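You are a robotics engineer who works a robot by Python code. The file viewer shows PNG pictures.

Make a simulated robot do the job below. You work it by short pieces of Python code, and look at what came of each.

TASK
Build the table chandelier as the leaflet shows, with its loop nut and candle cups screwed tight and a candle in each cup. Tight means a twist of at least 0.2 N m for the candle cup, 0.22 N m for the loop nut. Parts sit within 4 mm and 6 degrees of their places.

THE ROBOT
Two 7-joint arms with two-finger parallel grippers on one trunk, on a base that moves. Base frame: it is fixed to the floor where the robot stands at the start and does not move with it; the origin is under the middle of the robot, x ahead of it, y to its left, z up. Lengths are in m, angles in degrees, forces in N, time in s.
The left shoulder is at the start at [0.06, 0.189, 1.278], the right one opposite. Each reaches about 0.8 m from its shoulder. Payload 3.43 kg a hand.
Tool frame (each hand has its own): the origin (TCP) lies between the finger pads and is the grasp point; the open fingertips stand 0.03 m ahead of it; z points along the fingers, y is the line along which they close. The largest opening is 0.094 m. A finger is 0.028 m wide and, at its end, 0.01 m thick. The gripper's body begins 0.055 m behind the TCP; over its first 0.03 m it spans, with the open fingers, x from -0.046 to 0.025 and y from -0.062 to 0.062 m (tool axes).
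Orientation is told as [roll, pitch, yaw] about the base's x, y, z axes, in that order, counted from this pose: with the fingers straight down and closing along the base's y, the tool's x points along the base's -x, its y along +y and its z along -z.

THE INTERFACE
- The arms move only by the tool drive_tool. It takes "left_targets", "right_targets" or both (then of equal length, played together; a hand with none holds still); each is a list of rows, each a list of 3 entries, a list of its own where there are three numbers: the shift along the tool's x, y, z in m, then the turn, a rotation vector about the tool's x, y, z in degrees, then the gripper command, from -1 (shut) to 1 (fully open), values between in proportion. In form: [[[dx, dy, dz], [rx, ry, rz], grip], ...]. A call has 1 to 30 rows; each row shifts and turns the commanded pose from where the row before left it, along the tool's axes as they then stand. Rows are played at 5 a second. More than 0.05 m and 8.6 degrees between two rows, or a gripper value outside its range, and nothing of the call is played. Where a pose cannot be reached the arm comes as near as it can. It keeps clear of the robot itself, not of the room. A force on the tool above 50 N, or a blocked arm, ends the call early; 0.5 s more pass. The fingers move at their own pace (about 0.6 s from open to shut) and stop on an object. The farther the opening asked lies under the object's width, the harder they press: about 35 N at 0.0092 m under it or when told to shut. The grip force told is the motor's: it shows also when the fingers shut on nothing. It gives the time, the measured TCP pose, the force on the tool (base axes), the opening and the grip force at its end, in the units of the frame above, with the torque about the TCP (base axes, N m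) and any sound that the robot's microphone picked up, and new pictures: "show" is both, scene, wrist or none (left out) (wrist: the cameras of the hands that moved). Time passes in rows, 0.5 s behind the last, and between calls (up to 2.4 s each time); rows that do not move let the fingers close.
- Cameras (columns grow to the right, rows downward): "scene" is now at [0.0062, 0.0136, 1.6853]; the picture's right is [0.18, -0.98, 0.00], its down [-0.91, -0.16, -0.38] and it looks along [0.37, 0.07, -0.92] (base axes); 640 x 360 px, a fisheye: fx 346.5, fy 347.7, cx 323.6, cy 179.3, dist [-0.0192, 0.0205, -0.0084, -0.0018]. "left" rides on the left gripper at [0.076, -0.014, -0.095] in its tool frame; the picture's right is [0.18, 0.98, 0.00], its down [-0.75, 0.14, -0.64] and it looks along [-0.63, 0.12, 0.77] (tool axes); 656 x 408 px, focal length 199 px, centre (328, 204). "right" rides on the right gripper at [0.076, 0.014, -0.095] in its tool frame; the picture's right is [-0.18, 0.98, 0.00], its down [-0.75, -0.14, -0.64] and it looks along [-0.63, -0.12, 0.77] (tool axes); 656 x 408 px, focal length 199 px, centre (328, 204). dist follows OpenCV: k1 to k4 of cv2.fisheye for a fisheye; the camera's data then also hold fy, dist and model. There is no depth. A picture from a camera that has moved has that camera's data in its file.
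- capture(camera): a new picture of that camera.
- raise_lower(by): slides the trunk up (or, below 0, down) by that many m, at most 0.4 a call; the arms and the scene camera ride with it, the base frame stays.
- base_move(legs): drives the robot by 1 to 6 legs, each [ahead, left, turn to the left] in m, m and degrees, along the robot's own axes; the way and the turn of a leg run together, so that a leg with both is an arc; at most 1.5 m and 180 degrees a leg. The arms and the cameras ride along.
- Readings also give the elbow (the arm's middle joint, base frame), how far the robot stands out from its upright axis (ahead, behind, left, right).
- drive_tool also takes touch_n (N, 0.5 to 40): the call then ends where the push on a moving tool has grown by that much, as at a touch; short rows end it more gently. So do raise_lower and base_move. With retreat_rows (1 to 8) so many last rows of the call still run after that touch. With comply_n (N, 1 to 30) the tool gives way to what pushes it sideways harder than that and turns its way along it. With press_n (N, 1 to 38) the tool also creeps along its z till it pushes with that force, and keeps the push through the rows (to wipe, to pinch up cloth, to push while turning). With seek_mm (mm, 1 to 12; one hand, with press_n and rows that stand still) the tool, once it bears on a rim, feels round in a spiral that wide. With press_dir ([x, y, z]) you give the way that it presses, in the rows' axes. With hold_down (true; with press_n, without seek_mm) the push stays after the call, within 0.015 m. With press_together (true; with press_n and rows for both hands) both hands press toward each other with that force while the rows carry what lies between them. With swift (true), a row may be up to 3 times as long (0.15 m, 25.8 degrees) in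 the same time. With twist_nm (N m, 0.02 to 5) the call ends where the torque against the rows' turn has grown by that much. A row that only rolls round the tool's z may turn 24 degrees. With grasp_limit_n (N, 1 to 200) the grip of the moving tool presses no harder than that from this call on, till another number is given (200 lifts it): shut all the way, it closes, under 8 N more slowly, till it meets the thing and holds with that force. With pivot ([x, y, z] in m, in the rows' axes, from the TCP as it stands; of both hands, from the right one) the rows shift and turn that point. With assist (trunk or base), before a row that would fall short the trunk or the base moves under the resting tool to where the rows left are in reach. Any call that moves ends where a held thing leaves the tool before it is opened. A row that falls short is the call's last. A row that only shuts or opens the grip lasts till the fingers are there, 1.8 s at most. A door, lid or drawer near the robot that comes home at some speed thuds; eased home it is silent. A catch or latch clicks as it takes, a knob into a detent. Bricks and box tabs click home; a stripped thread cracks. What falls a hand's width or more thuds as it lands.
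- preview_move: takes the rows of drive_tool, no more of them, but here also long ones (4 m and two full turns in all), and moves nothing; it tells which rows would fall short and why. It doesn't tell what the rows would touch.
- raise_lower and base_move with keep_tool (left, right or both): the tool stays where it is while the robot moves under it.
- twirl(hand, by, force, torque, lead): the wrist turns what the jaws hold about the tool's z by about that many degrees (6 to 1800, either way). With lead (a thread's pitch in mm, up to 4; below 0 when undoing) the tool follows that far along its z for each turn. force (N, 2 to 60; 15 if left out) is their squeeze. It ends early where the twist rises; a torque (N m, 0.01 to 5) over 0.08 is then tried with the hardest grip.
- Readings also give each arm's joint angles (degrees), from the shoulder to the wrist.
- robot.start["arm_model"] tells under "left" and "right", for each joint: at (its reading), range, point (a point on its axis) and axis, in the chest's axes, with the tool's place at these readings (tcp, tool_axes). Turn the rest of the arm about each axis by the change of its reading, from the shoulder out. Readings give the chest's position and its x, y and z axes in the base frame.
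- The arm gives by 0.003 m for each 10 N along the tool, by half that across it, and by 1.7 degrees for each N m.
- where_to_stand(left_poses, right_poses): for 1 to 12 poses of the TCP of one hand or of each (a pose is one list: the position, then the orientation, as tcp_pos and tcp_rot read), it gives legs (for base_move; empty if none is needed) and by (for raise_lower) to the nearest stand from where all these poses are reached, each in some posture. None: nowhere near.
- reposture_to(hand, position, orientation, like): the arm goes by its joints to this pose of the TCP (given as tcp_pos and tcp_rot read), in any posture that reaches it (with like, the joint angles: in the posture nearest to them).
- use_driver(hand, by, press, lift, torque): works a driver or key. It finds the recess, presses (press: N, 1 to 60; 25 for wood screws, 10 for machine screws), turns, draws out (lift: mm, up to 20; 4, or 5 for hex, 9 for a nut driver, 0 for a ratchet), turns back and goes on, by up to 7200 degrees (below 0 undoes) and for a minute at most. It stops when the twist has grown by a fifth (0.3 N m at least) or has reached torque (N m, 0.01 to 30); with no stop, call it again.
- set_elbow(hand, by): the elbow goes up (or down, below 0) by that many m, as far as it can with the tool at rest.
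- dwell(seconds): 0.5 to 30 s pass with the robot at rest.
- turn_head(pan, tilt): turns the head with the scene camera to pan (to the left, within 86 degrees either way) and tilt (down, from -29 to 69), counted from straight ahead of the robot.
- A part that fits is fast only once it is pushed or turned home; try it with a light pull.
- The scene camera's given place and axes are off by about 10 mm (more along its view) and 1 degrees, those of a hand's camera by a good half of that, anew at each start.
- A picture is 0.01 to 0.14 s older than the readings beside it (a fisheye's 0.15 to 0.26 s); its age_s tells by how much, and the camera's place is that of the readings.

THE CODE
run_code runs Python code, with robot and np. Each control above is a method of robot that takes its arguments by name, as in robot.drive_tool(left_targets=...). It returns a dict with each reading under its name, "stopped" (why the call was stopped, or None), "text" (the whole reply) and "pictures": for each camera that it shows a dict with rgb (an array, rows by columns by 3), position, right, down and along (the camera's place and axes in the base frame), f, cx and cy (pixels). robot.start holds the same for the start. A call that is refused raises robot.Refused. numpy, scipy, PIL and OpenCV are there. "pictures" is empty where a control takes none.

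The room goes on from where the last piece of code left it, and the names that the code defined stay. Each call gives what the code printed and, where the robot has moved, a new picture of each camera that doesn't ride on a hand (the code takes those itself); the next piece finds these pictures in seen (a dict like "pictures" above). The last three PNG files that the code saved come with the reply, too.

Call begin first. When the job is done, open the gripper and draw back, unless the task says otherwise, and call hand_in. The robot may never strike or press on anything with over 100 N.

Request:
begin()

```text
The code runs in /workdir/runs/start0.
clock: 0.0
left_tcp_pos: [0.3137, 0.3776, 1.2041]
left_tcp_rot: [-0.1, 0.1, 0.0]
left_contact_force: [0.4, -0.1, -0.8]
left_ft_torque: [0.0, 0.05, 0.01]
left_grip_width: 0.0938
left_finger_force: 0.0
left_joint angles: [36.7, 10.3, 3.8, 121.6, 0.0, 44.3, -36.7]
left_elbow: [0.14, 0.2519, 1.5792]
right_tcp_pos: [0.2872, 0.017, 1.1317]
right_tcp_rot: [-0.1, 0.0, 0.0]
right_contact_force: [-0.3, 0.1, 0.3]
right_ft_torque: [0.01, 0.0, 0.01]
right_grip_width: 0.094
right_finger_force: 0.1
right_joint angles: [-42.3, 11.1, 18.6, 120.4, 0.0, 29.9, 42.3]
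right_elbow: [0.1614, -0.0944, 1.5537]
trunk travel left (down, up): [-0.85, 0.14]
robot x, y, heading: [-0.0023, -0.0023, 0.0]
stands out: [0.368, 0.23, 0.44, 0.28]
chest position: [0.0017, 0.0018, 1.2775]
chest axes: [[1.0, 0.0, -0.0008], [0.0, 1.0, -0.001], [0.0008, 0.001, 1.0]]
head pan, tilt: [10.2, 67.6]
at 0 s; pictures: scene
```

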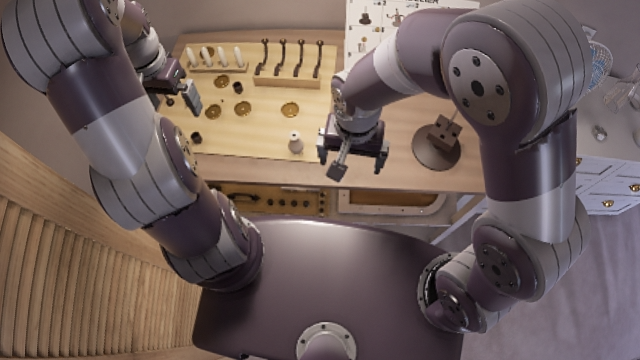

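```python
from PIL import Image
import cv2, json
print(robot.start.keys())
print(robot.start['arm_model'])
for k,v in robot.start['pictures'].items():
    print(k,{a:b for a,b in v.items() if a!='rgb'})
def save(p,name,scale=2):
    im=Image.fromarray(p['rgb'] if isinstance(p,dict) else p)
    im=im.resize((int(im.width*scale),int(im.height*scale)),Image.LANCZOS)
    im.save(name)
for c in ['scene','left','right']:
    r=robot.capture(camera=c)
    print(r.keys())
    p=r['pictures'][c]
    print({a:b for a,b in p.items() if a!='rgb'})
    save(p,c+'.png')
```

```text
dict_keys(['stopped', 'text', 'clock', 'left_tcp_pos', 'left_tcp_rot', 'left_contact_force', 'left_ft_torque', 'left_grip_width', 'left_finger_force', 'left_joint angles', 'left_elbow', 'right_tcp_pos', 'right_tcp_rot', 'right_contact_force', 'right_ft_torque', 'right_grip_width', 'right_finger_force', 'right_joint angles', 'right_elbow', 'trunk travel left (down, up)', 'robot x, y, heading', 'stands out', 'chest position', 'chest axes', 'head pan, tilt', 'pictures', 'arm_model'])
{'left': {'at': [36.66, 10.33, 3.79, 121.63, -0.01, 44.26, -36.66], 'range': [[-129.0, 129.0], [-18.0, 155.0], [-26.0, 95.0], [2.0, 147.0], [-164.0, 164.0], [-115.0, 55.0], [-172.0, 172.0]], 'point': [[0.0591, 0.1876, -0.0994], [0.059, 0.1875, 0.0006], [0.0817, 0.2043, 0.1569], [0.1397, 0.2474, 0.3025], [0.2081, 0.2983, 0.2648], [0.3111, 0.3751, 0.1332], [0.3112, 0.3752, 0.0632]], 'axis': [[-0.0008, -0.001, 1.0], [-0.5971, 0.8022, 0.0004], [-0.5971, 0.8022, 0.0004], [-0.5971, 0.8022, 0.0004], [-0.5603, -0.4174, 0.7154], [-0.597, 0.8022, 0.0004], [-0.0007, -0.001, 1.0]], 'slides': [False, False, False, False, False, False, False], 'tcp': [0.3113, 0.3753, -0.0718], 'tool_axes': [[-1.0, 0.0, -0.0007], [0.0, 1.0, 0.001], [0.0007, 0.001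, -1.0]]}, 'right': {'at': [-42.28, 11.09, 18.59, 120.38, 0.0, 29.94, 42.28], 'range': [[-129.0, 129.0], [-18.0, 155.0], [-26.0, 95.0], [2.0, 147.0], [-164.0, 164.0], [-115.0, 55.0], [-172.0, 172.0]], 'point': [[0.0591, -0.1901, -0.0997], [0.059, -0.1902, 0.0003], [0.0815, -0.1698, 0.1561], [0.1618, -0.0967, 0.277], [0.2161, -0.0474, 0.2194], [0.2841, 0.0145, 0.0601], [0.2842, 0.0146, -0.0099]], 'axis': [[0.0008, 0.001, -1.0], [-0.6728, 0.7398, 0.0002], [-0.6728, 0.7398, 0.0002], [-0.6728, 0.7398, 0.0002], [0.3699, 0.3367, -0.8659], [-0.6728, 0.7398, 0.0002], [0.0008, 0.0011, -1.0]], 'slides': [False, False, False, False, False, False, False], 'tcp': [0.2843, 0.0147, -0.1449], 'tool_axes': [[-1.0, -0.0001, -0.0008], [-0.0001, 1.0, 0.0011], [0.0008, 0.0011, -1.0]]}}
scene {'position': array([0.0062, 0.0136, 1.6853]), 'right': array([ 1.772e-01, -9.842e-01,  9.000e-04]), 'down': array([-0.91  , -0.1642, -0.3806]), 'along': array([ 0.3747,  0.0666, -0.9247]), 'f': 346.5, 'cx': 323.6, 'cy': 179.3, 'fy': 347.7, 'dist': array([-0.0192,  0.0205, -0.0084, -0.0018]), 'model': 'fisheye', 'age_s': 0.24}
right {'position': array([0.2105, 0.0301, 1.2265]), 'right': array([ 1.837e-01,  9.830e-01, -9.000e-04]), 'down': array([ 0.7535, -0.1401,  0.6424]), 'along': array([ 0.6313, -0.1187, -0.7664]), 'f': 198.9, 'cx': 328.0, 'cy': 204.0, 'age_s': 0.021}
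left {'position': array([0.2369, 0.3641, 1.3003]), 'right': array([-0.1832,  0.9831, -0.0013]), 'down': array([0.7537, 0.1413, 0.642 ]), 'along': array([ 0.6313,  0.1167, -0.7668]), 'f': 198.9, 'cx': 328.0, 'cy': 204.0, 'age_s': 0.034}
dict_keys(['stopped', 'text', 'taken', 'pictures'])
{'position': array([0.0062, 0.0136, 1.6853]), 'right': array([ 1.772e-01, -9.842e-01,  9.000e-04]), 'down': array([-0.91  , -0.1642, -0.3806]), 'along': array([ 0.3747,  0.0666, -0.9247]), 'f': 346.5, 'cx': 323.6, 'cy': 179.3, 'fy': 347.7, 'dist': array([-0.0192,  0.0205, -0.0084, -0.0018]), 'model': 'fisheye', 'age_s': 0.24}
dict_keys(['stopped', 'text', 'taken', 'pictures'])
{'position': array([0.2369, 0.3641, 1.3003]), 'right': array([-0.1832,  0.9831, -0.0013]), 'down': array([0.7537, 0.1413, 0.642 ]), 'along': array([ 0.6313,  0.1167, -0.7668]), 'f': 198.9, 'cx': 328.0, 'cy': 204.0, 'age_s': 0.034}
dict_keys(['stopped', 'text', 'taken', 'pictures'])
{'position': array([0.2105, 0.0301, 1.2265]), 'right': array([ 1.837e-01,  9.830e-01, -9.000e-04]), 'down': array([ 0.7535, -0.1401,  0.6424]), 'along': array([ 0.6313, -0.1187, -0.7664]), 'f': 198.9, 'cx': 328.0, 'cy': 204.0, 'age_s': 0.021}
at 0 s; pictures: scene.png, left.png, right.png
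```

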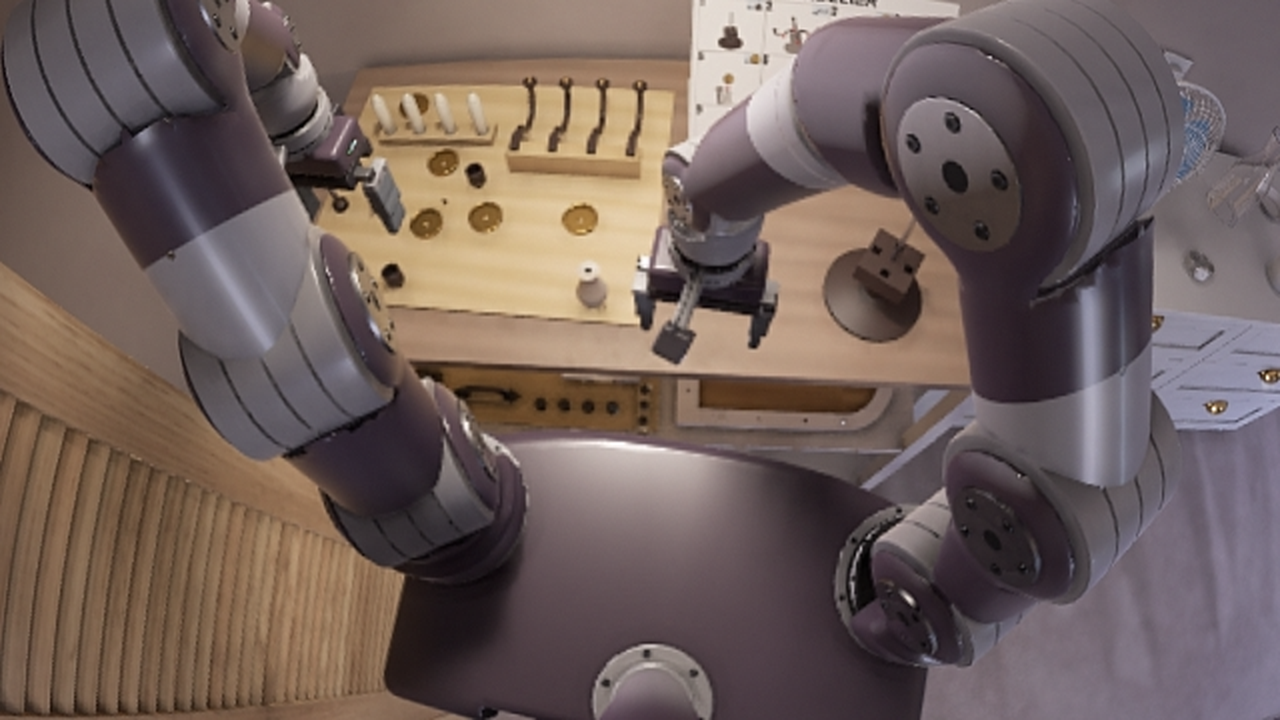

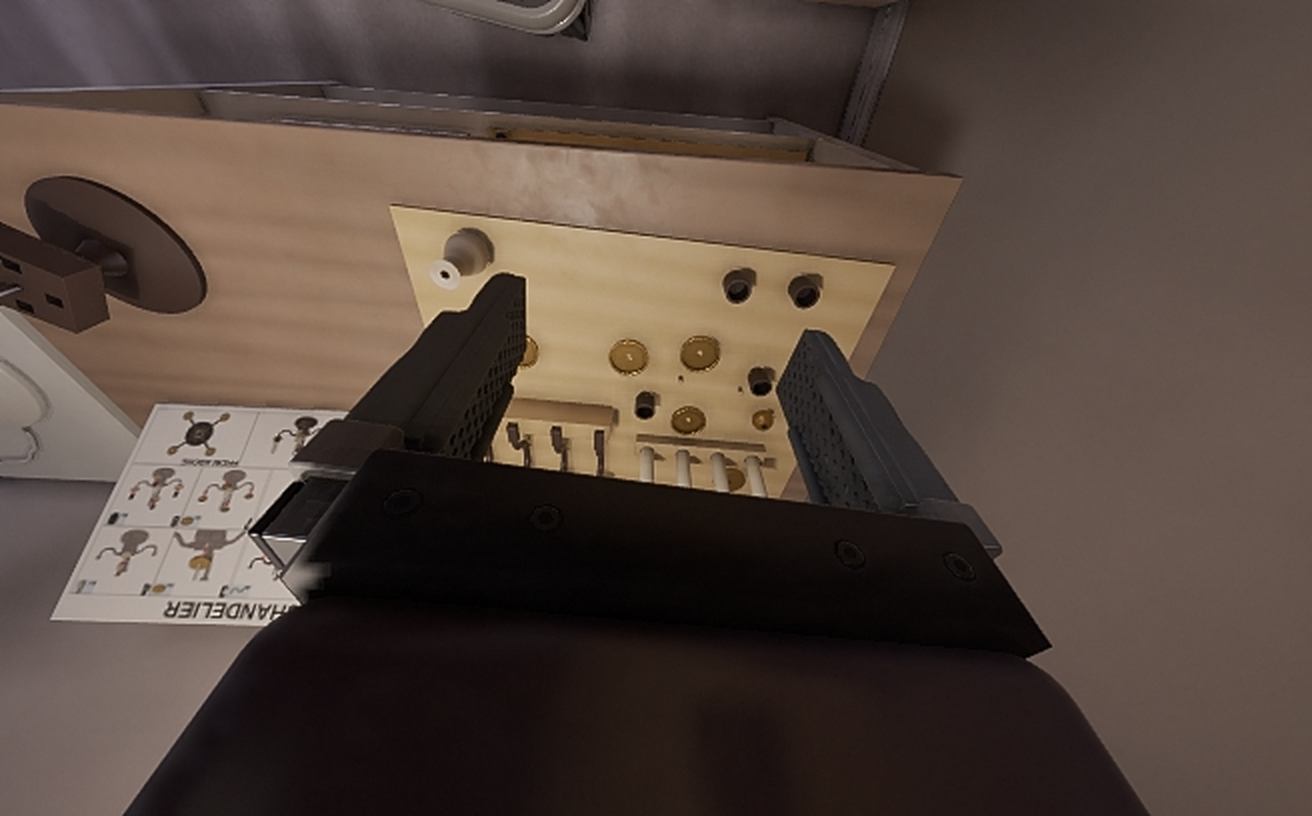

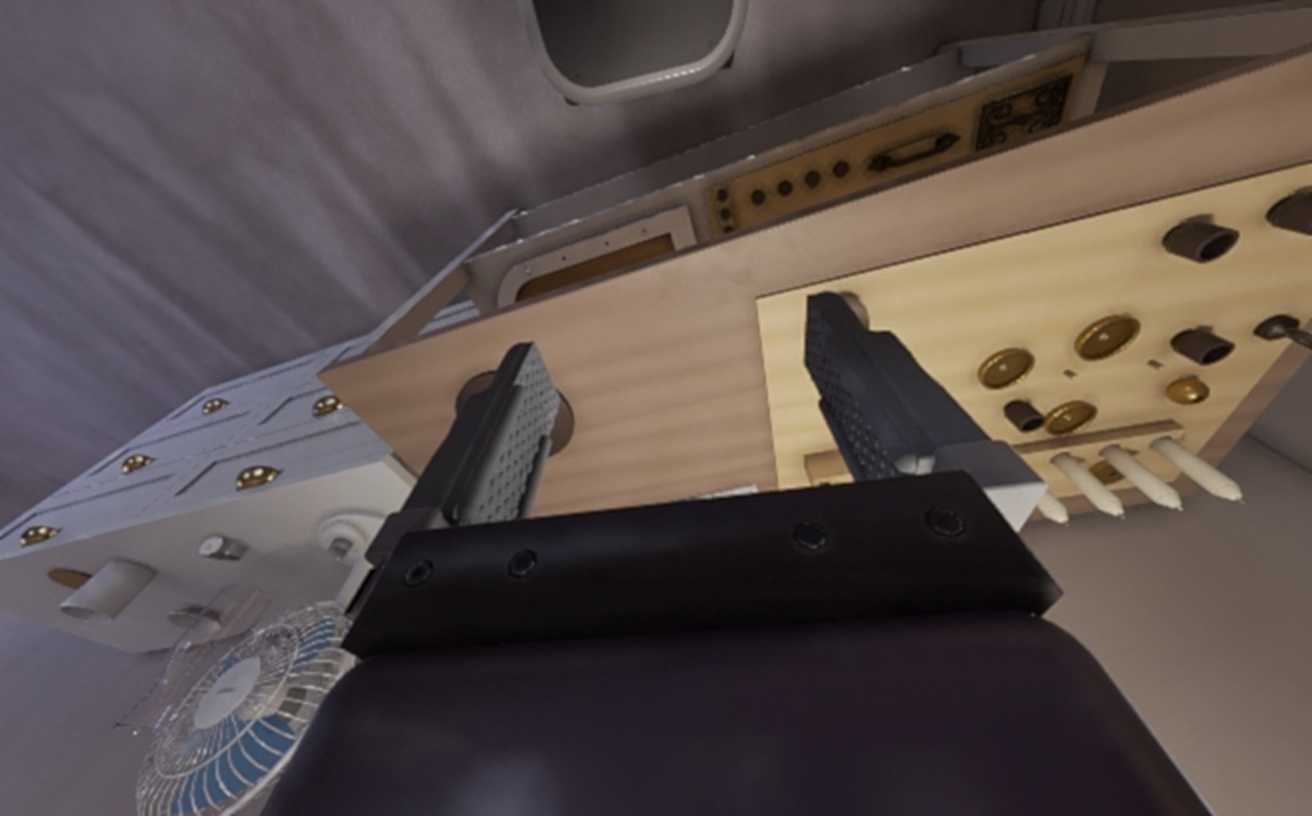

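```python
from scipy.spatial.transform import Rotation as Rot
R0=np.diag([-1.,1.,-1.])
def Rof(rpy): return Rot.from_euler('xyz',rpy,degrees=True).as_matrix()@R0
def rpyof(R): return Rot.from_matrix(R@R0.T).as_euler('xyz',degrees=True)
def ray(p,u,v):
    if p.get('model')=='fisheye':
        K=np.array([[p['f'],0,p['cx']],[0,p['fy'],p['cy']],[0,0,1.]])
        x=(u-p['cx'])/p['f']; y=(v-p['cy'])/p['fy']
        td=np.hypot(x,y); t=td; k=p['dist']
        for i in range(20):
            t=td/(1+k[0]*t**2+k[1]*t**4+k[2]*t**6+k[3]*t**8)
        s=np.sin(t)/max(td,1e-9)
        d=p['right']*x*s+p['down']*y*s+p['along']*np.cos(t)
    else:
        d=p['right']*(u-p['cx'])/p['f']+p['down']*(v-p['cy'])/p['f']+p['along']
    return np.array(p['position'],float),d/np.linalg.norm(d)
def proj(p,X):
    X=np.asarray(X,float)-p['position']
    x,y,z=X@p['right'],X@p['down'],X@p['along']
    if p.get('model')=='fisheye':
        r=np.hypot(x,y); t=np.arctan2(r,z); k=p['dist']
        td=t*(1+k[0]*t**2+k[1]*t**4+k[2]*t**6+k[3]*t**8)
        return np.array([p['cx']+p['f']*td*x/r,p['cy']+p['fy']*td*y/r]).T
    return np.array([p['cx']+p['f']*x/z,p['cy']+p['f']*y/z]).T
def onz(p,u,v,z):
    o,d=ray(p,u,v); return o+d*(z-o[2])/d[2]
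def tri(obs):
    A=np.zeros((3,3));b=np.zeros(3);rs=[]
    for p,u,v in obs:
        o,d=ray(p,u,v);M=np.eye(3)-np.outer(d,d);A+=M;b+=M@o;rs.append((o,M))
    X=np.linalg.solve(A,b)
    return X,[round(float(np.linalg.norm(M@(X-o))),4) for o,M in rs]
def cap(c): return robot.capture(camera=c)['pictures'][c]
np.set_printoptions(precision=4,suppress=True,linewidth=150)
S0,L0,Rr0=cap('scene'),cap('left'),cap('right')
print('vase top',tri([(S0,294,135),(L0,222,137)]))
print('pan',tri([(S0,242.5,108.5),(L0,314.5,178),(Rr0,503,184)]))
print('pan',tri([(S0,213,111.5),(L0,350,176.5),(Rr0,553.5,169)]))
print('base',tri([(S0,436,147),(L0,58,122)]))
print('leaflet TR',tri([(S0,480,2),(L0,26,309)]))
for uv in [(195,103),(447,132)]: print(onz(L0,*uv,0.85))
```

```text
vase top (array([0.4397, 0.1712, 0.8848]), [0.0017, 0.0017])
pan (array([0.5353, 0.3716, 0.8392]), [0.0165, 0.0099, 0.0098])
pan (array([0.5096, 0.4618, 0.8437]), [0.0179, 0.0123, 0.0084])
base (array([ 0.5057, -0.2276,  0.8259]), [0.0057, 0.0057])
leaflet TR (array([ 0.9088, -0.3066,  1.0797]), [0.0019, 0.0019])
[0.3899 0.1115 0.85  ]
[0.349  0.6585 0.85  ]
at 0 s; pictures: none, as the robot has not moved
```

```python
ST=dict(robot.start)
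GR={'left':1.0,'right':1.0}
def upd(r):
    for k,v in r.items():
        if k not in('pictures','text'): ST[k]=v
    return r
def pos(h): return np.array(ST[h+'_tcp_pos'],float)
def rot(h): return Rof(ST[h+'_tcp_rot'])
def g_of(w): return float(np.clip(w/0.094*2-1,-1,1))
def mkrows(p0,Ra,p1,Rb,g,step=0.04,astep=7.5,n=None):
    rv=Rot.from_matrix(Ra.T@Rb).as_rotvec()
    if n is None:
        n=max(1,int(np.ceil(np.linalg.norm(p1-p0)/step)),int(np.ceil(np.degrees(np.linalg.norm(rv))/astep)))
    rows=[];R=Ra.copy()
    for i in range(n):
        rows.append([[float(x) for x in R.T@(p1-p0)/n],[float(x) for x in np.degrees(rv/n)],float(g)])
        R=R@Rot.from_rotvec(rv/n).as_matrix()
    return rows
def rep(h,r=None):
    print(h,'p',pos(h),'rpy',ST[h+'_tcp_rot'],'F',ST[h+'_contact_force'],'T',ST[h+'_ft_torque'],'w',ST[h+'_grip_width'],'gf',ST[h+'_finger_force'],'| stop:',ST.get('stopped'))
def drive(h,rows,quiet=False,**kw):
    r=upd(robot.drive_tool(**{h+'_targets':rows},**kw))
    GR[h]=rows[-1][2]
    if not quiet: rep(h)
    extra=[l for l in r['text'].split('\n') if not any(l.startswith(s) for s in ('left_','right_','clock','trunk travel','robot x','stands out','chest ','head pan'))]
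    if extra and not quiet: print('   ',' / '.join(extra))
    return r
def move(h,p=None,R=None,g=None,step=0.04,astep=7.5,quiet=False,**kw):
    p=pos(h) if p is None else np.array(p,float)
    if R is None: R=rot(h)
    elif np.ndim(R)==1: R=Rof(R)
    g=GR[h] if g is None else g
    rows=mkrows(pos(h),rot(h),p,R,g,step,astep)
    while rows:
        r=drive(h,rows[:30],quiet=quiet,**kw); rows=rows[30:]
        if r['stopped']: break
    return r
def prev(h,p,R):
    if np.ndim(R)==1: R=Rof(R)
    rows=mkrows(pos(h),rot(h),np.array(p,float),R,GR[h])
    r=robot.preview_move(**{h+'_targets':rows[:30]}); print(r['text']); return r
prev('right',[0.25,-0.40,1.20],[0,0,0])
move('right',[0.287,0.017,1.22],[0,0,0])
move('right',[0.25,-0.42,1.22],[0,0,0])
r=upd(robot.turn_head(pan=-5,tilt=42)); print(r['text'])
S1=r['pictures']['scene']; save(S1,'scene.png',2)
```

```text
every row is in reach
right p [0.2845 0.0127 1.221 ] rpy [-0.1, 0.1, 0.0] F [-0.5, 0.1, -0.4] T [0.0, 0.03, 0.0] w 0.094 gf 0.0 | stop: None
    right joints allow a turn about the tool's z of: [130.0, -210.0]
right p [ 0.2497 -0.4168  1.2182] rpy [0.3, -0.2, -0.1] F [0.0, 0.2, -0.1] T [0.02, 0.01, -0.03] w 0.094 gf 0.0 | stop: None
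    right joints allow a turn about the tool's z of: [220.0, -120.0]
clock: 6.4
left_tcp_pos: [0.3124, 0.3768, 1.2044]
left_tcp_rot: [-0.1, 0.1, 0.0]
left_contact_force: [0.3, 0.8, 0.1]
left_ft_torque: [-0.02, 0.01, -0.02]
left_grip_width: 0.0938
left_finger_force: 0.0
left_joint angles: [36.7, 10.4, 3.8, 121.5, 0.0, 44.3, -36.7]
left_elbow: [0.14, 0.2519, 1.5792]
right_tcp_pos: [0.2499, -0.4168, 1.218]
right_tcp_rot: [0.3, -0.2, -0.1]
right_contact_force: [0.3, 0.6, 0.6]
right_ft_torque: [0.0, -0.01, 0.01]
right_grip_width: 0.094
right_finger_force: 0.1
right_joint angles: [50.5, 1.0, 12.5, 119.2, 0.5, 47.3, -50.9]
right_elbow: [0.1077, -0.2468, 1.5841]
trunk travel left (down, up): [-0.85, 0.14]
robot x, y, heading: [-0.0023, -0.0023, 0.0]
stands out: [0.368, 0.23, 0.439, 0.479]
chest position: [-0.0006, 0.0001, 1.2785]
chest axes: [[1.0, 0.0, -0.0006], [0.0, 1.0, 0.0], [0.0006, 0.0, 1.0]]
head pan, tilt: [-5.0, 42.0]
at 6 s; pictures: scene, scene.png
```

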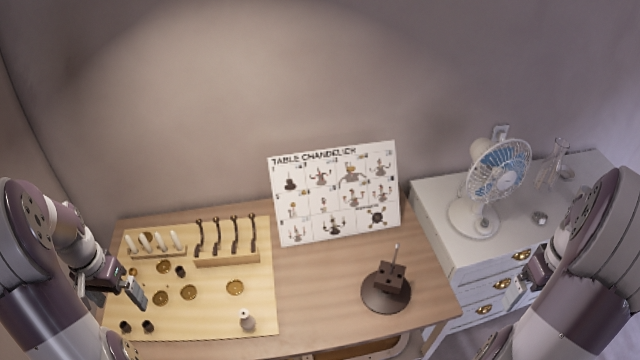

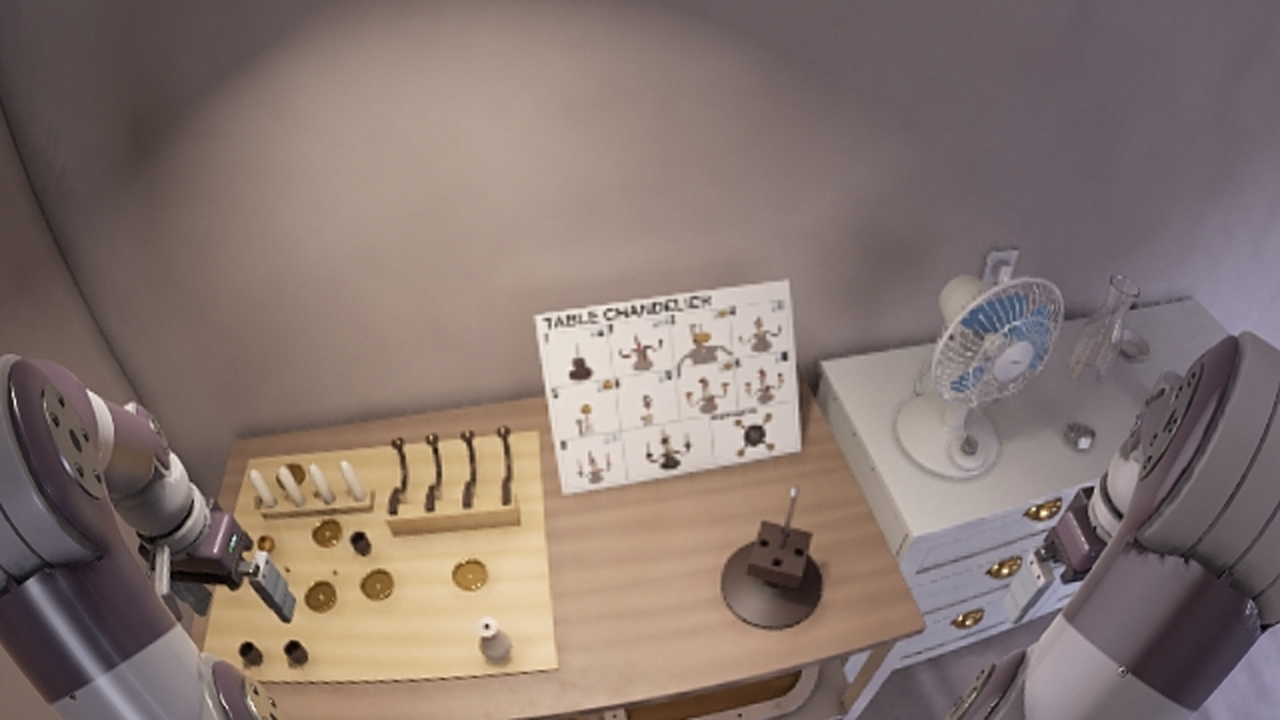

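```python
print('TR',tri([(S1,394.5,140.5),(S0,480,2),(L0,26,309.5)]))
print('BR',tri([(S1,400.5,225.5),(L0,77.5,202)]))
for n,uv in dict(BL=(281,247),BR=(400.5,225.5),tableFR=(461.5,315),boardFR=(278.5,334),boardBR=(269.5,215.5),boardBL=(124,229.5),base=(386,292),tableBL=(119,219)).items(): print(n,onz(S1,*uv,0.83))
print('TL',onz(S1,267.5,157.5,1.08))
print('rod top',onz(S1,397,245,1.05))
print('board corner',tri([(S1,278.5,334),(L0,195,103),(Rr0,378,148.5)]))
print('table FR',tri([(S1,461.5,315),(Rr0,159,186)]))
```

```text
TR (array([ 0.916 , -0.3124,  1.0783]), [0.0044, 0.0055, 0.002])
BR (array([ 0.7778, -0.3425,  0.8161]), [0.0033, 0.0033])
BL [0.7176 0.0693 0.83  ]
BR [ 0.7706 -0.3374  0.83  ]
tableFR [ 0.4073 -0.444   0.83  ]
boardFR [0.416  0.0813 0.83  ]
boardBR [0.8576 0.1091 0.83  ]
boardBL [0.8165 0.6689 0.83  ]
base [ 0.5215 -0.235   0.83  ]
tableBL [0.8704 0.711  0.83  ]
TL [0.8643 0.0887 1.08  ]
rod top [ 0.53   -0.2328  1.05  ]
board corner (array([0.4089, 0.0924, 0.8236]), [0.0141, 0.0097, 0.0089])
table FR (array([ 0.4216, -0.4598,  0.7975]), [0.0008, 0.0008])
at 6 s; pictures: none, as the robot has not moved
```

```python
move('left',[0.42,0.25,1.2],[0,-25,0])
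prev('left',[0.70,0.02,1.08],[0,-55,-10])
```

```text
left p [0.4213 0.2478 1.1993] rpy [0.3, -25.0, -0.1] F [0.5, 0.5, 0.7] T [0.0, -0.04, 0.05] w 0.0938 gf 0.1 | stop: None
    left joints allow a turn about the tool's z of: [140.0, -210.0]
every row is in reach
at 8 s; pictures: scene
```

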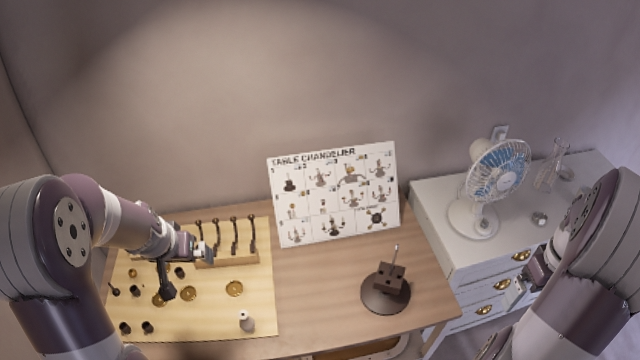

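```python
move('left',[0.70,0.0,1.09],[0,-60,-10])
L1=cap('left'); save(L1['rgb'][::-1,::-1].copy(),'left.png',2)
```

```text
left p [0.6994 0.0002 1.092 ] rpy [-0.7, -60.0, -9.4] F [-0.8, 0.1, -0.3] T [0.0, 0.04, 0.02] w 0.0938 gf 0.0 | stop: None
    left joints allow a turn about the tool's z of: [150.0, -270.0]
at 11 s; pictures: scene, left.png
```

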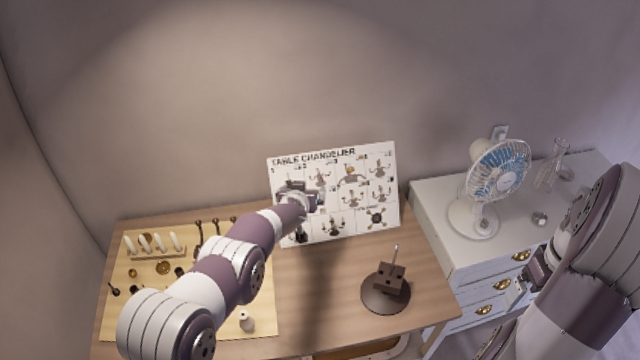

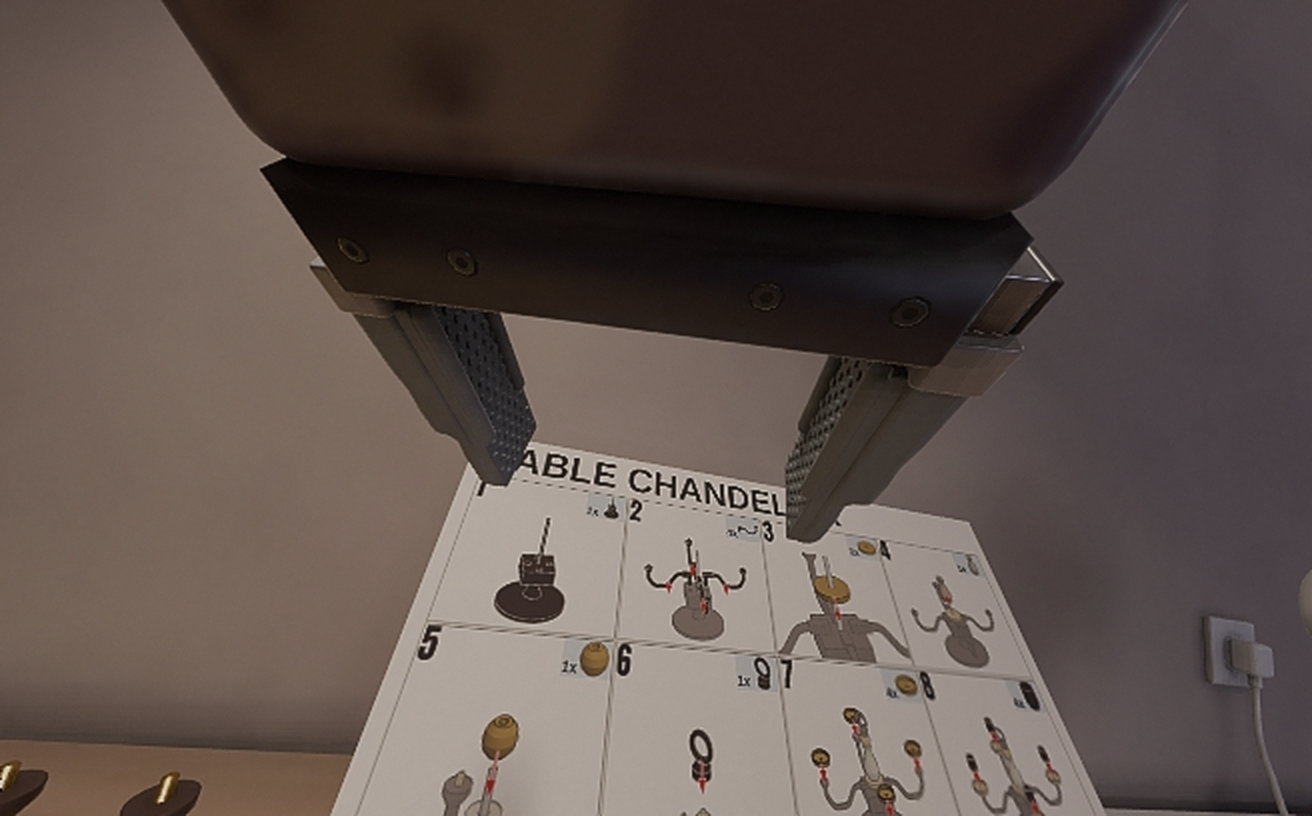

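```python
TRc,e=tri([(S1,394.5,140.5),(S0,480,2),(L0,26,309.5),(L1,655.5-969/2,407.5-521/2)]);print(TRc,e)
def rect(p,O,U,V,w,h,res):
    us,vs=np.meshgrid(np.arange(int(w/res))*res,np.arange(int(h/res))*res)
    X=O+us[...,None]*U+vs[...,None]*V
    uv=proj(p,X.reshape(-1,3)).reshape(us.shape+(2,)).astype(np.float32)
    return cv2.remap(p['rgb'],uv[...,0],uv[...,1],cv2.INTER_CUBIC)
TLc=np.array([0.868,0.088,1.078]);BRc=np.array([0.778,-0.3425,0.816])
LU=(TRc-TLc)/np.linalg.norm(TRc-TLc);LV=BRc-TRc;LV-=LU*(LV@LU);LV/=np.linalg.norm(LV)
move('left',[0.745,0.0,1.03],[0,-42,0])
L2=cap('left'); save(L2['rgb'][::-1,::-1].copy(),'left.png',2)
save(rect(L2,TLc-0.01*LU-0.01*LV,LU,LV,0.44,0.33,0.0003),'rect.png',1)
```

```text
[ 0.9207 -0.3129  1.0763] [0.0045, 0.006, 0.0033, 0.0053]
left p [ 0.7461 -0.0013  1.0298] rpy [0.4, -42.2, -0.3] F [-0.5, 0.7, -0.2] T [0.03, 0.03, 0.01] w 0.0938 gf 0.1 | stop: None
    left joints allow a turn about the tool's z of: [30.0, -310.0]
at 13 s; pictures: scene, left.png, rect.png
```

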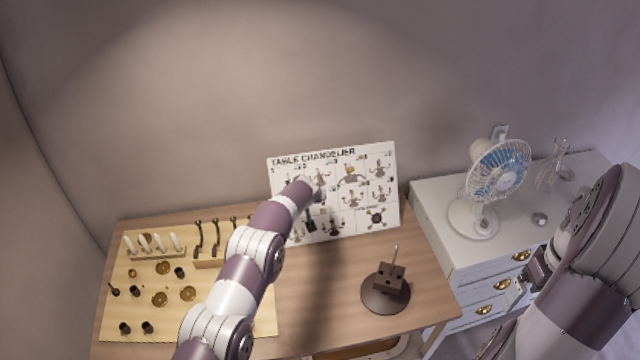

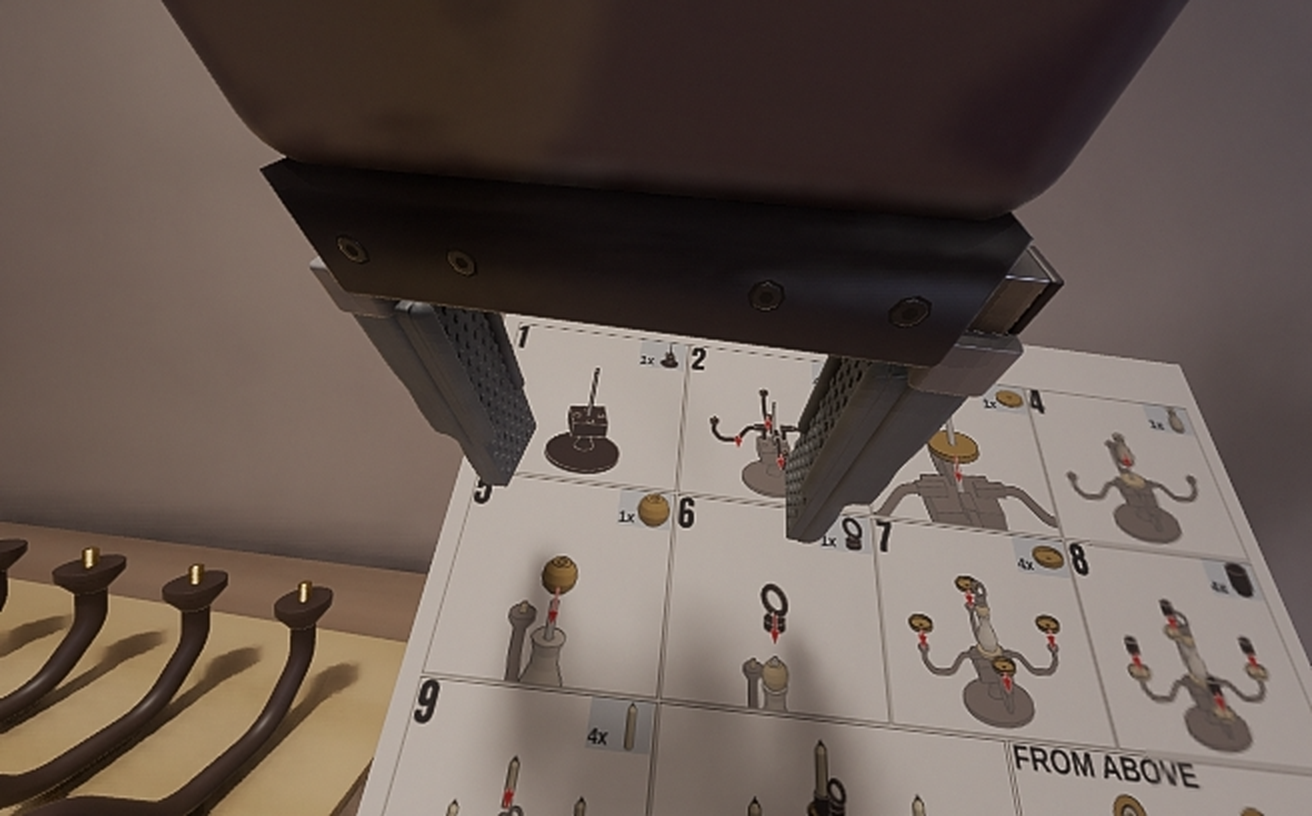

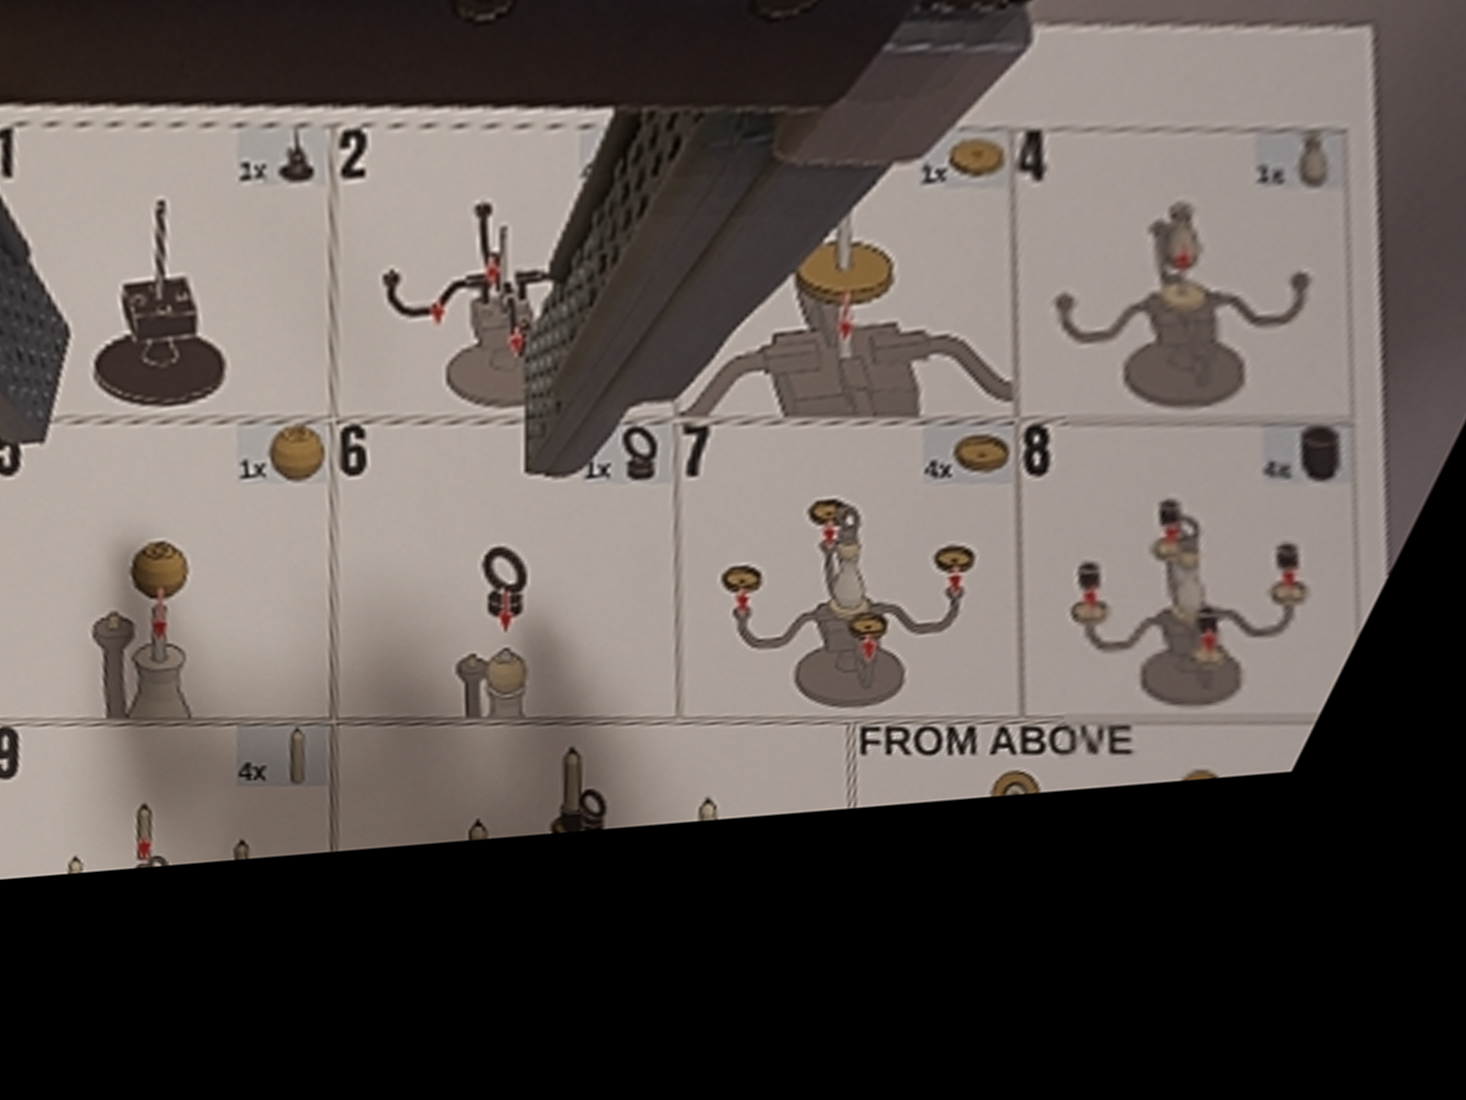

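```python
print(ST['left_joint angles'])
move('left',[0.755,-0.08,1.05],[0,-55,-5])
L3=cap('left')
save(rect(L3,TLc-0.02*LU-0.01*LV,LU,LV,0.45,0.2,0.0003),'rect.png',1)
move('left',[0.715,-0.07,0.96],[0,-42,-5])
L4=cap('left')
save(rect(L4,TLc-0.02*LU+0.08*LV,LU,LV,0.45,0.24,0.0003),'rect2.png',1)
print(ST['left_joint angles'])
```

```text
[-19.1, 91.4, -14.5, 40.2, 148.8, -25.5, -137.2]
left p [ 0.7544 -0.0777  1.051 ] rpy [0.1, -54.9, -5.3] F [-0.6, -0.9, 1.0] T [0.01, 0.05, 0.01] w 0.0938 gf 0.0 | stop: None
    left joints allow a turn about the tool's z of: [50.0, -300.0]
left p [ 0.7147 -0.07    0.9596] rpy [0.0, -42.1, -4.4] F [0.1, -0.4, 0.2] T [-0.03, 0.01, -0.02] w 0.0938 gf 0.0 | stop: None
    left joints allow a turn about the tool's z of: [0.0, 0.0]
[-25.5, 107.3, -13.3, 18.3, 151.8, -30.5, -139.3]
at 15 s; pictures: scene, rect.png, rect2.png
```

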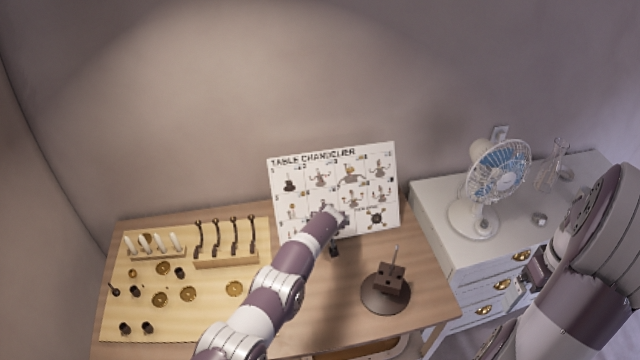

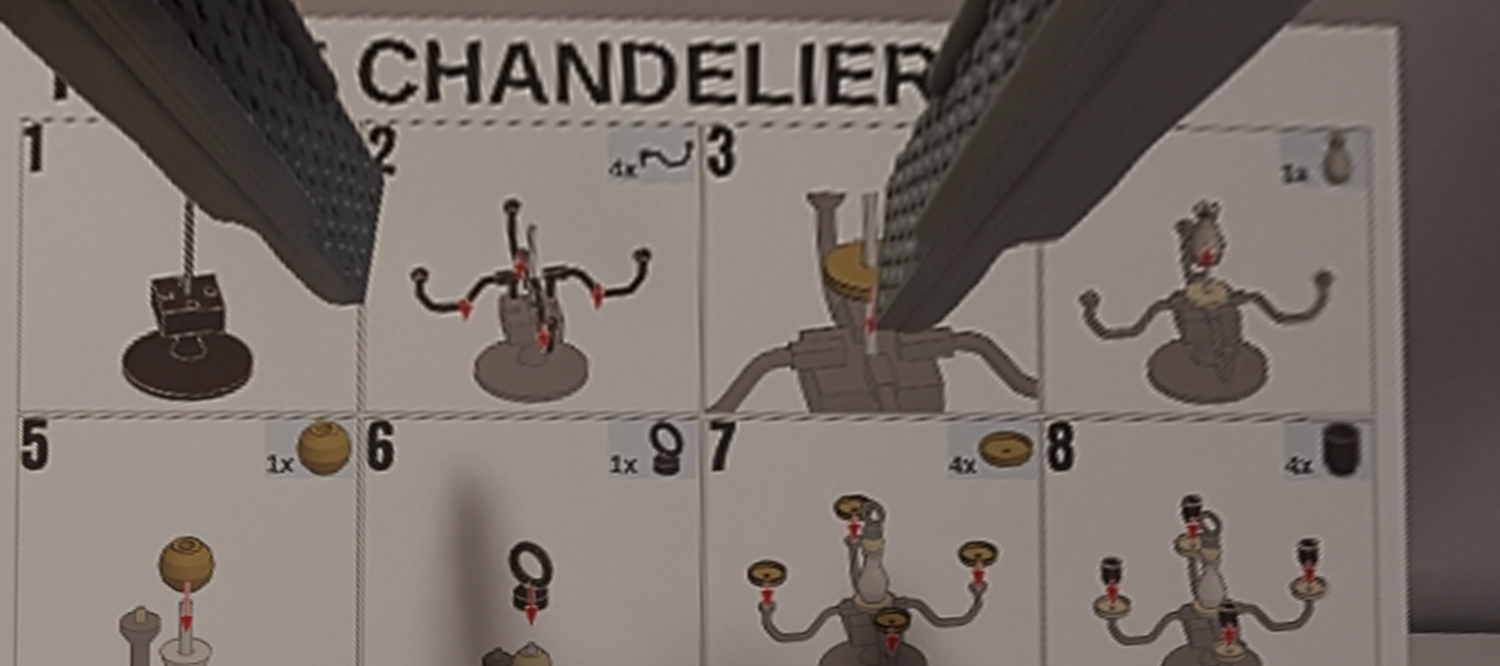

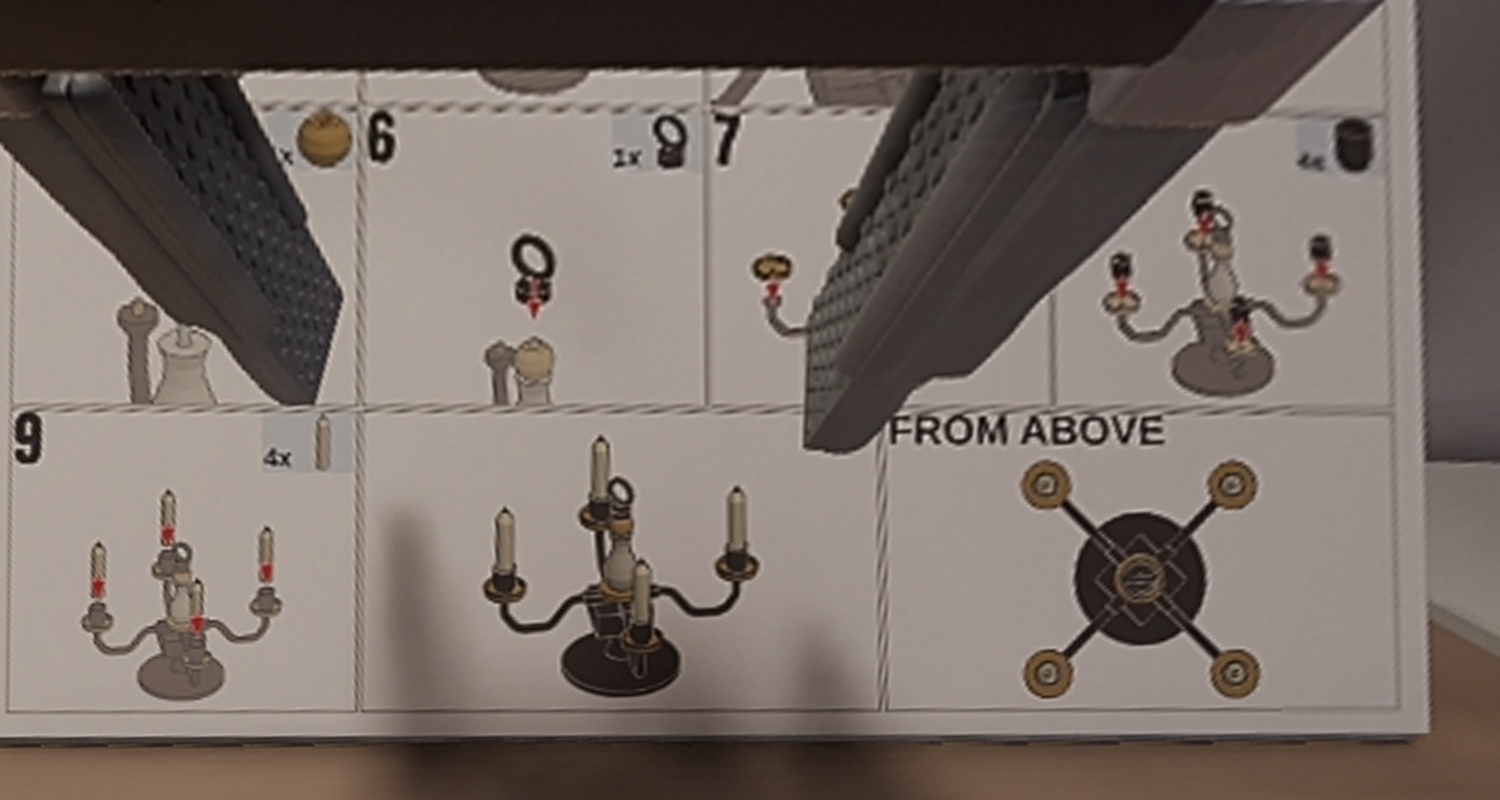

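```python
move('left',[0.66,-0.02,1.12],[0,-50,-5])
move('left',[0.55,0.2,1.18],[0,-50,0])
print(ST['left_joint angles'])
r=upd(robot.reposture_to(hand='left',position=[0.52,0.25,1.15],orientation=[0,-15,0],like=[10,40,0,100,0,30,-10]));print(r['text'])
L5=cap('left'); save(L5['rgb'][::-1,::-1].copy(),'left.png',2)
```

```text
left p [ 0.6613 -0.017   1.1183] rpy [-0.2, -49.7, -5.2] F [0.9, -0.4, -0.4] T [0.0, 0.02, -0.03] w 0.0938 gf 0.1 | stop: None
    left joints allow a turn about the tool's z of: [120.0, -300.0]
left p [0.549  0.1982 1.1801] rpy [-0.6, -50.2, 0.2] F [-0.1, 1.3, 0.3] T [0.0, -0.03, 0.02] w 0.0938 gf 0.1 | stop: None
    left joints allow a turn about the tool's z of: [170.0, -170.0]
[1.9, 11.5, 30.3, 107.8, -5.2, -20.0, 3.8]
clock: 21.6
left_tcp_pos: [0.5212, 0.2504, 1.1507]
left_tcp_rot: [0.0, -15.2, -0.3]
left_contact_force: [1.5, 0.6, 0.0]
left_ft_torque: [-0.04, 0.12, 0.01]
left_grip_width: 0.0938
left_finger_force: 0.1
left_joint angles: [8.8, 26.6, 14.6, 96.3, 5.0, 27.6, -13.1]
left_elbow: [0.2564, 0.2201, 1.5273]
right_tcp_pos: [0.2495, -0.4171, 1.2215]
right_tcp_rot: [0.3, -0.2, -0.1]
right_contact_force: [1.0, -1.0, 0.2]
right_ft_torque: [0.06, 0.03, -0.01]
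right_grip_width: 0.094
right_finger_force: 0.1
right_joint angles: [50.5, 2.9, 10.9, 121.0, 0.5, 45.2, -50.9]
right_elbow: [0.1063, -0.2487, 1.5913]
trunk travel left (down, up): [-0.861, 0.129]
robot x, y, heading: [-0.0023, -0.0023, 0.0]
stands out: [0.549, 0.23, 0.313, 0.479]
chest position: [0.001, 0.0, 1.2874]
chest axes: [[1.0, 0.0, -0.001], [0.0, 1.0, 0.0003], [0.001, -0.0003, 1.0]]
head pan, tilt: [-5.0, 42.0]
at 22 s; pictures: scene, left.png
```

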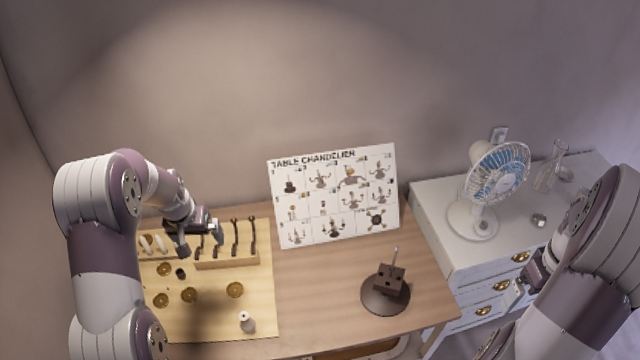

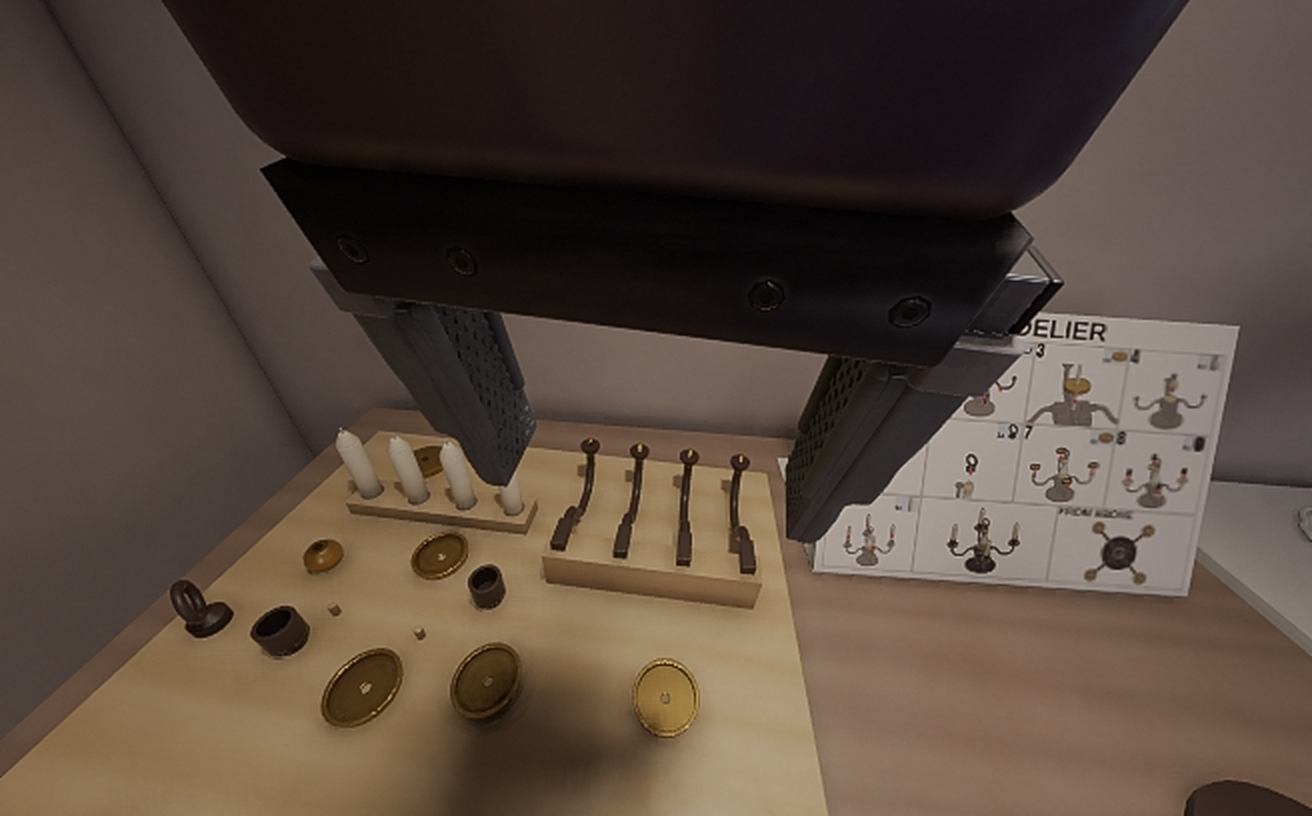

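```python
move('right',[0.25,-0.42,1.2],[0,15,85])
Rr1=cap('right'); save(Rr1['rgb'][::-1,::-1].copy(),'right.png',2)
print(tri([(Rr0,363.5,31.5),(L0,292,19)]))
```

```text
right p [ 0.2524 -0.4193  1.196 ] rpy [0.2, 15.2, 85.4] F [0.3, -0.4, -0.2] T [0.0, 0.01, 0.02] w 0.094 gf 0.1 | stop: None
    right joints allow a turn about the tool's z of: [280.0, -60.0]
(array([0.2118, 0.188 , 0.0613]), [0.0081, 0.0081])
at 25 s; pictures: scene, right.png
```

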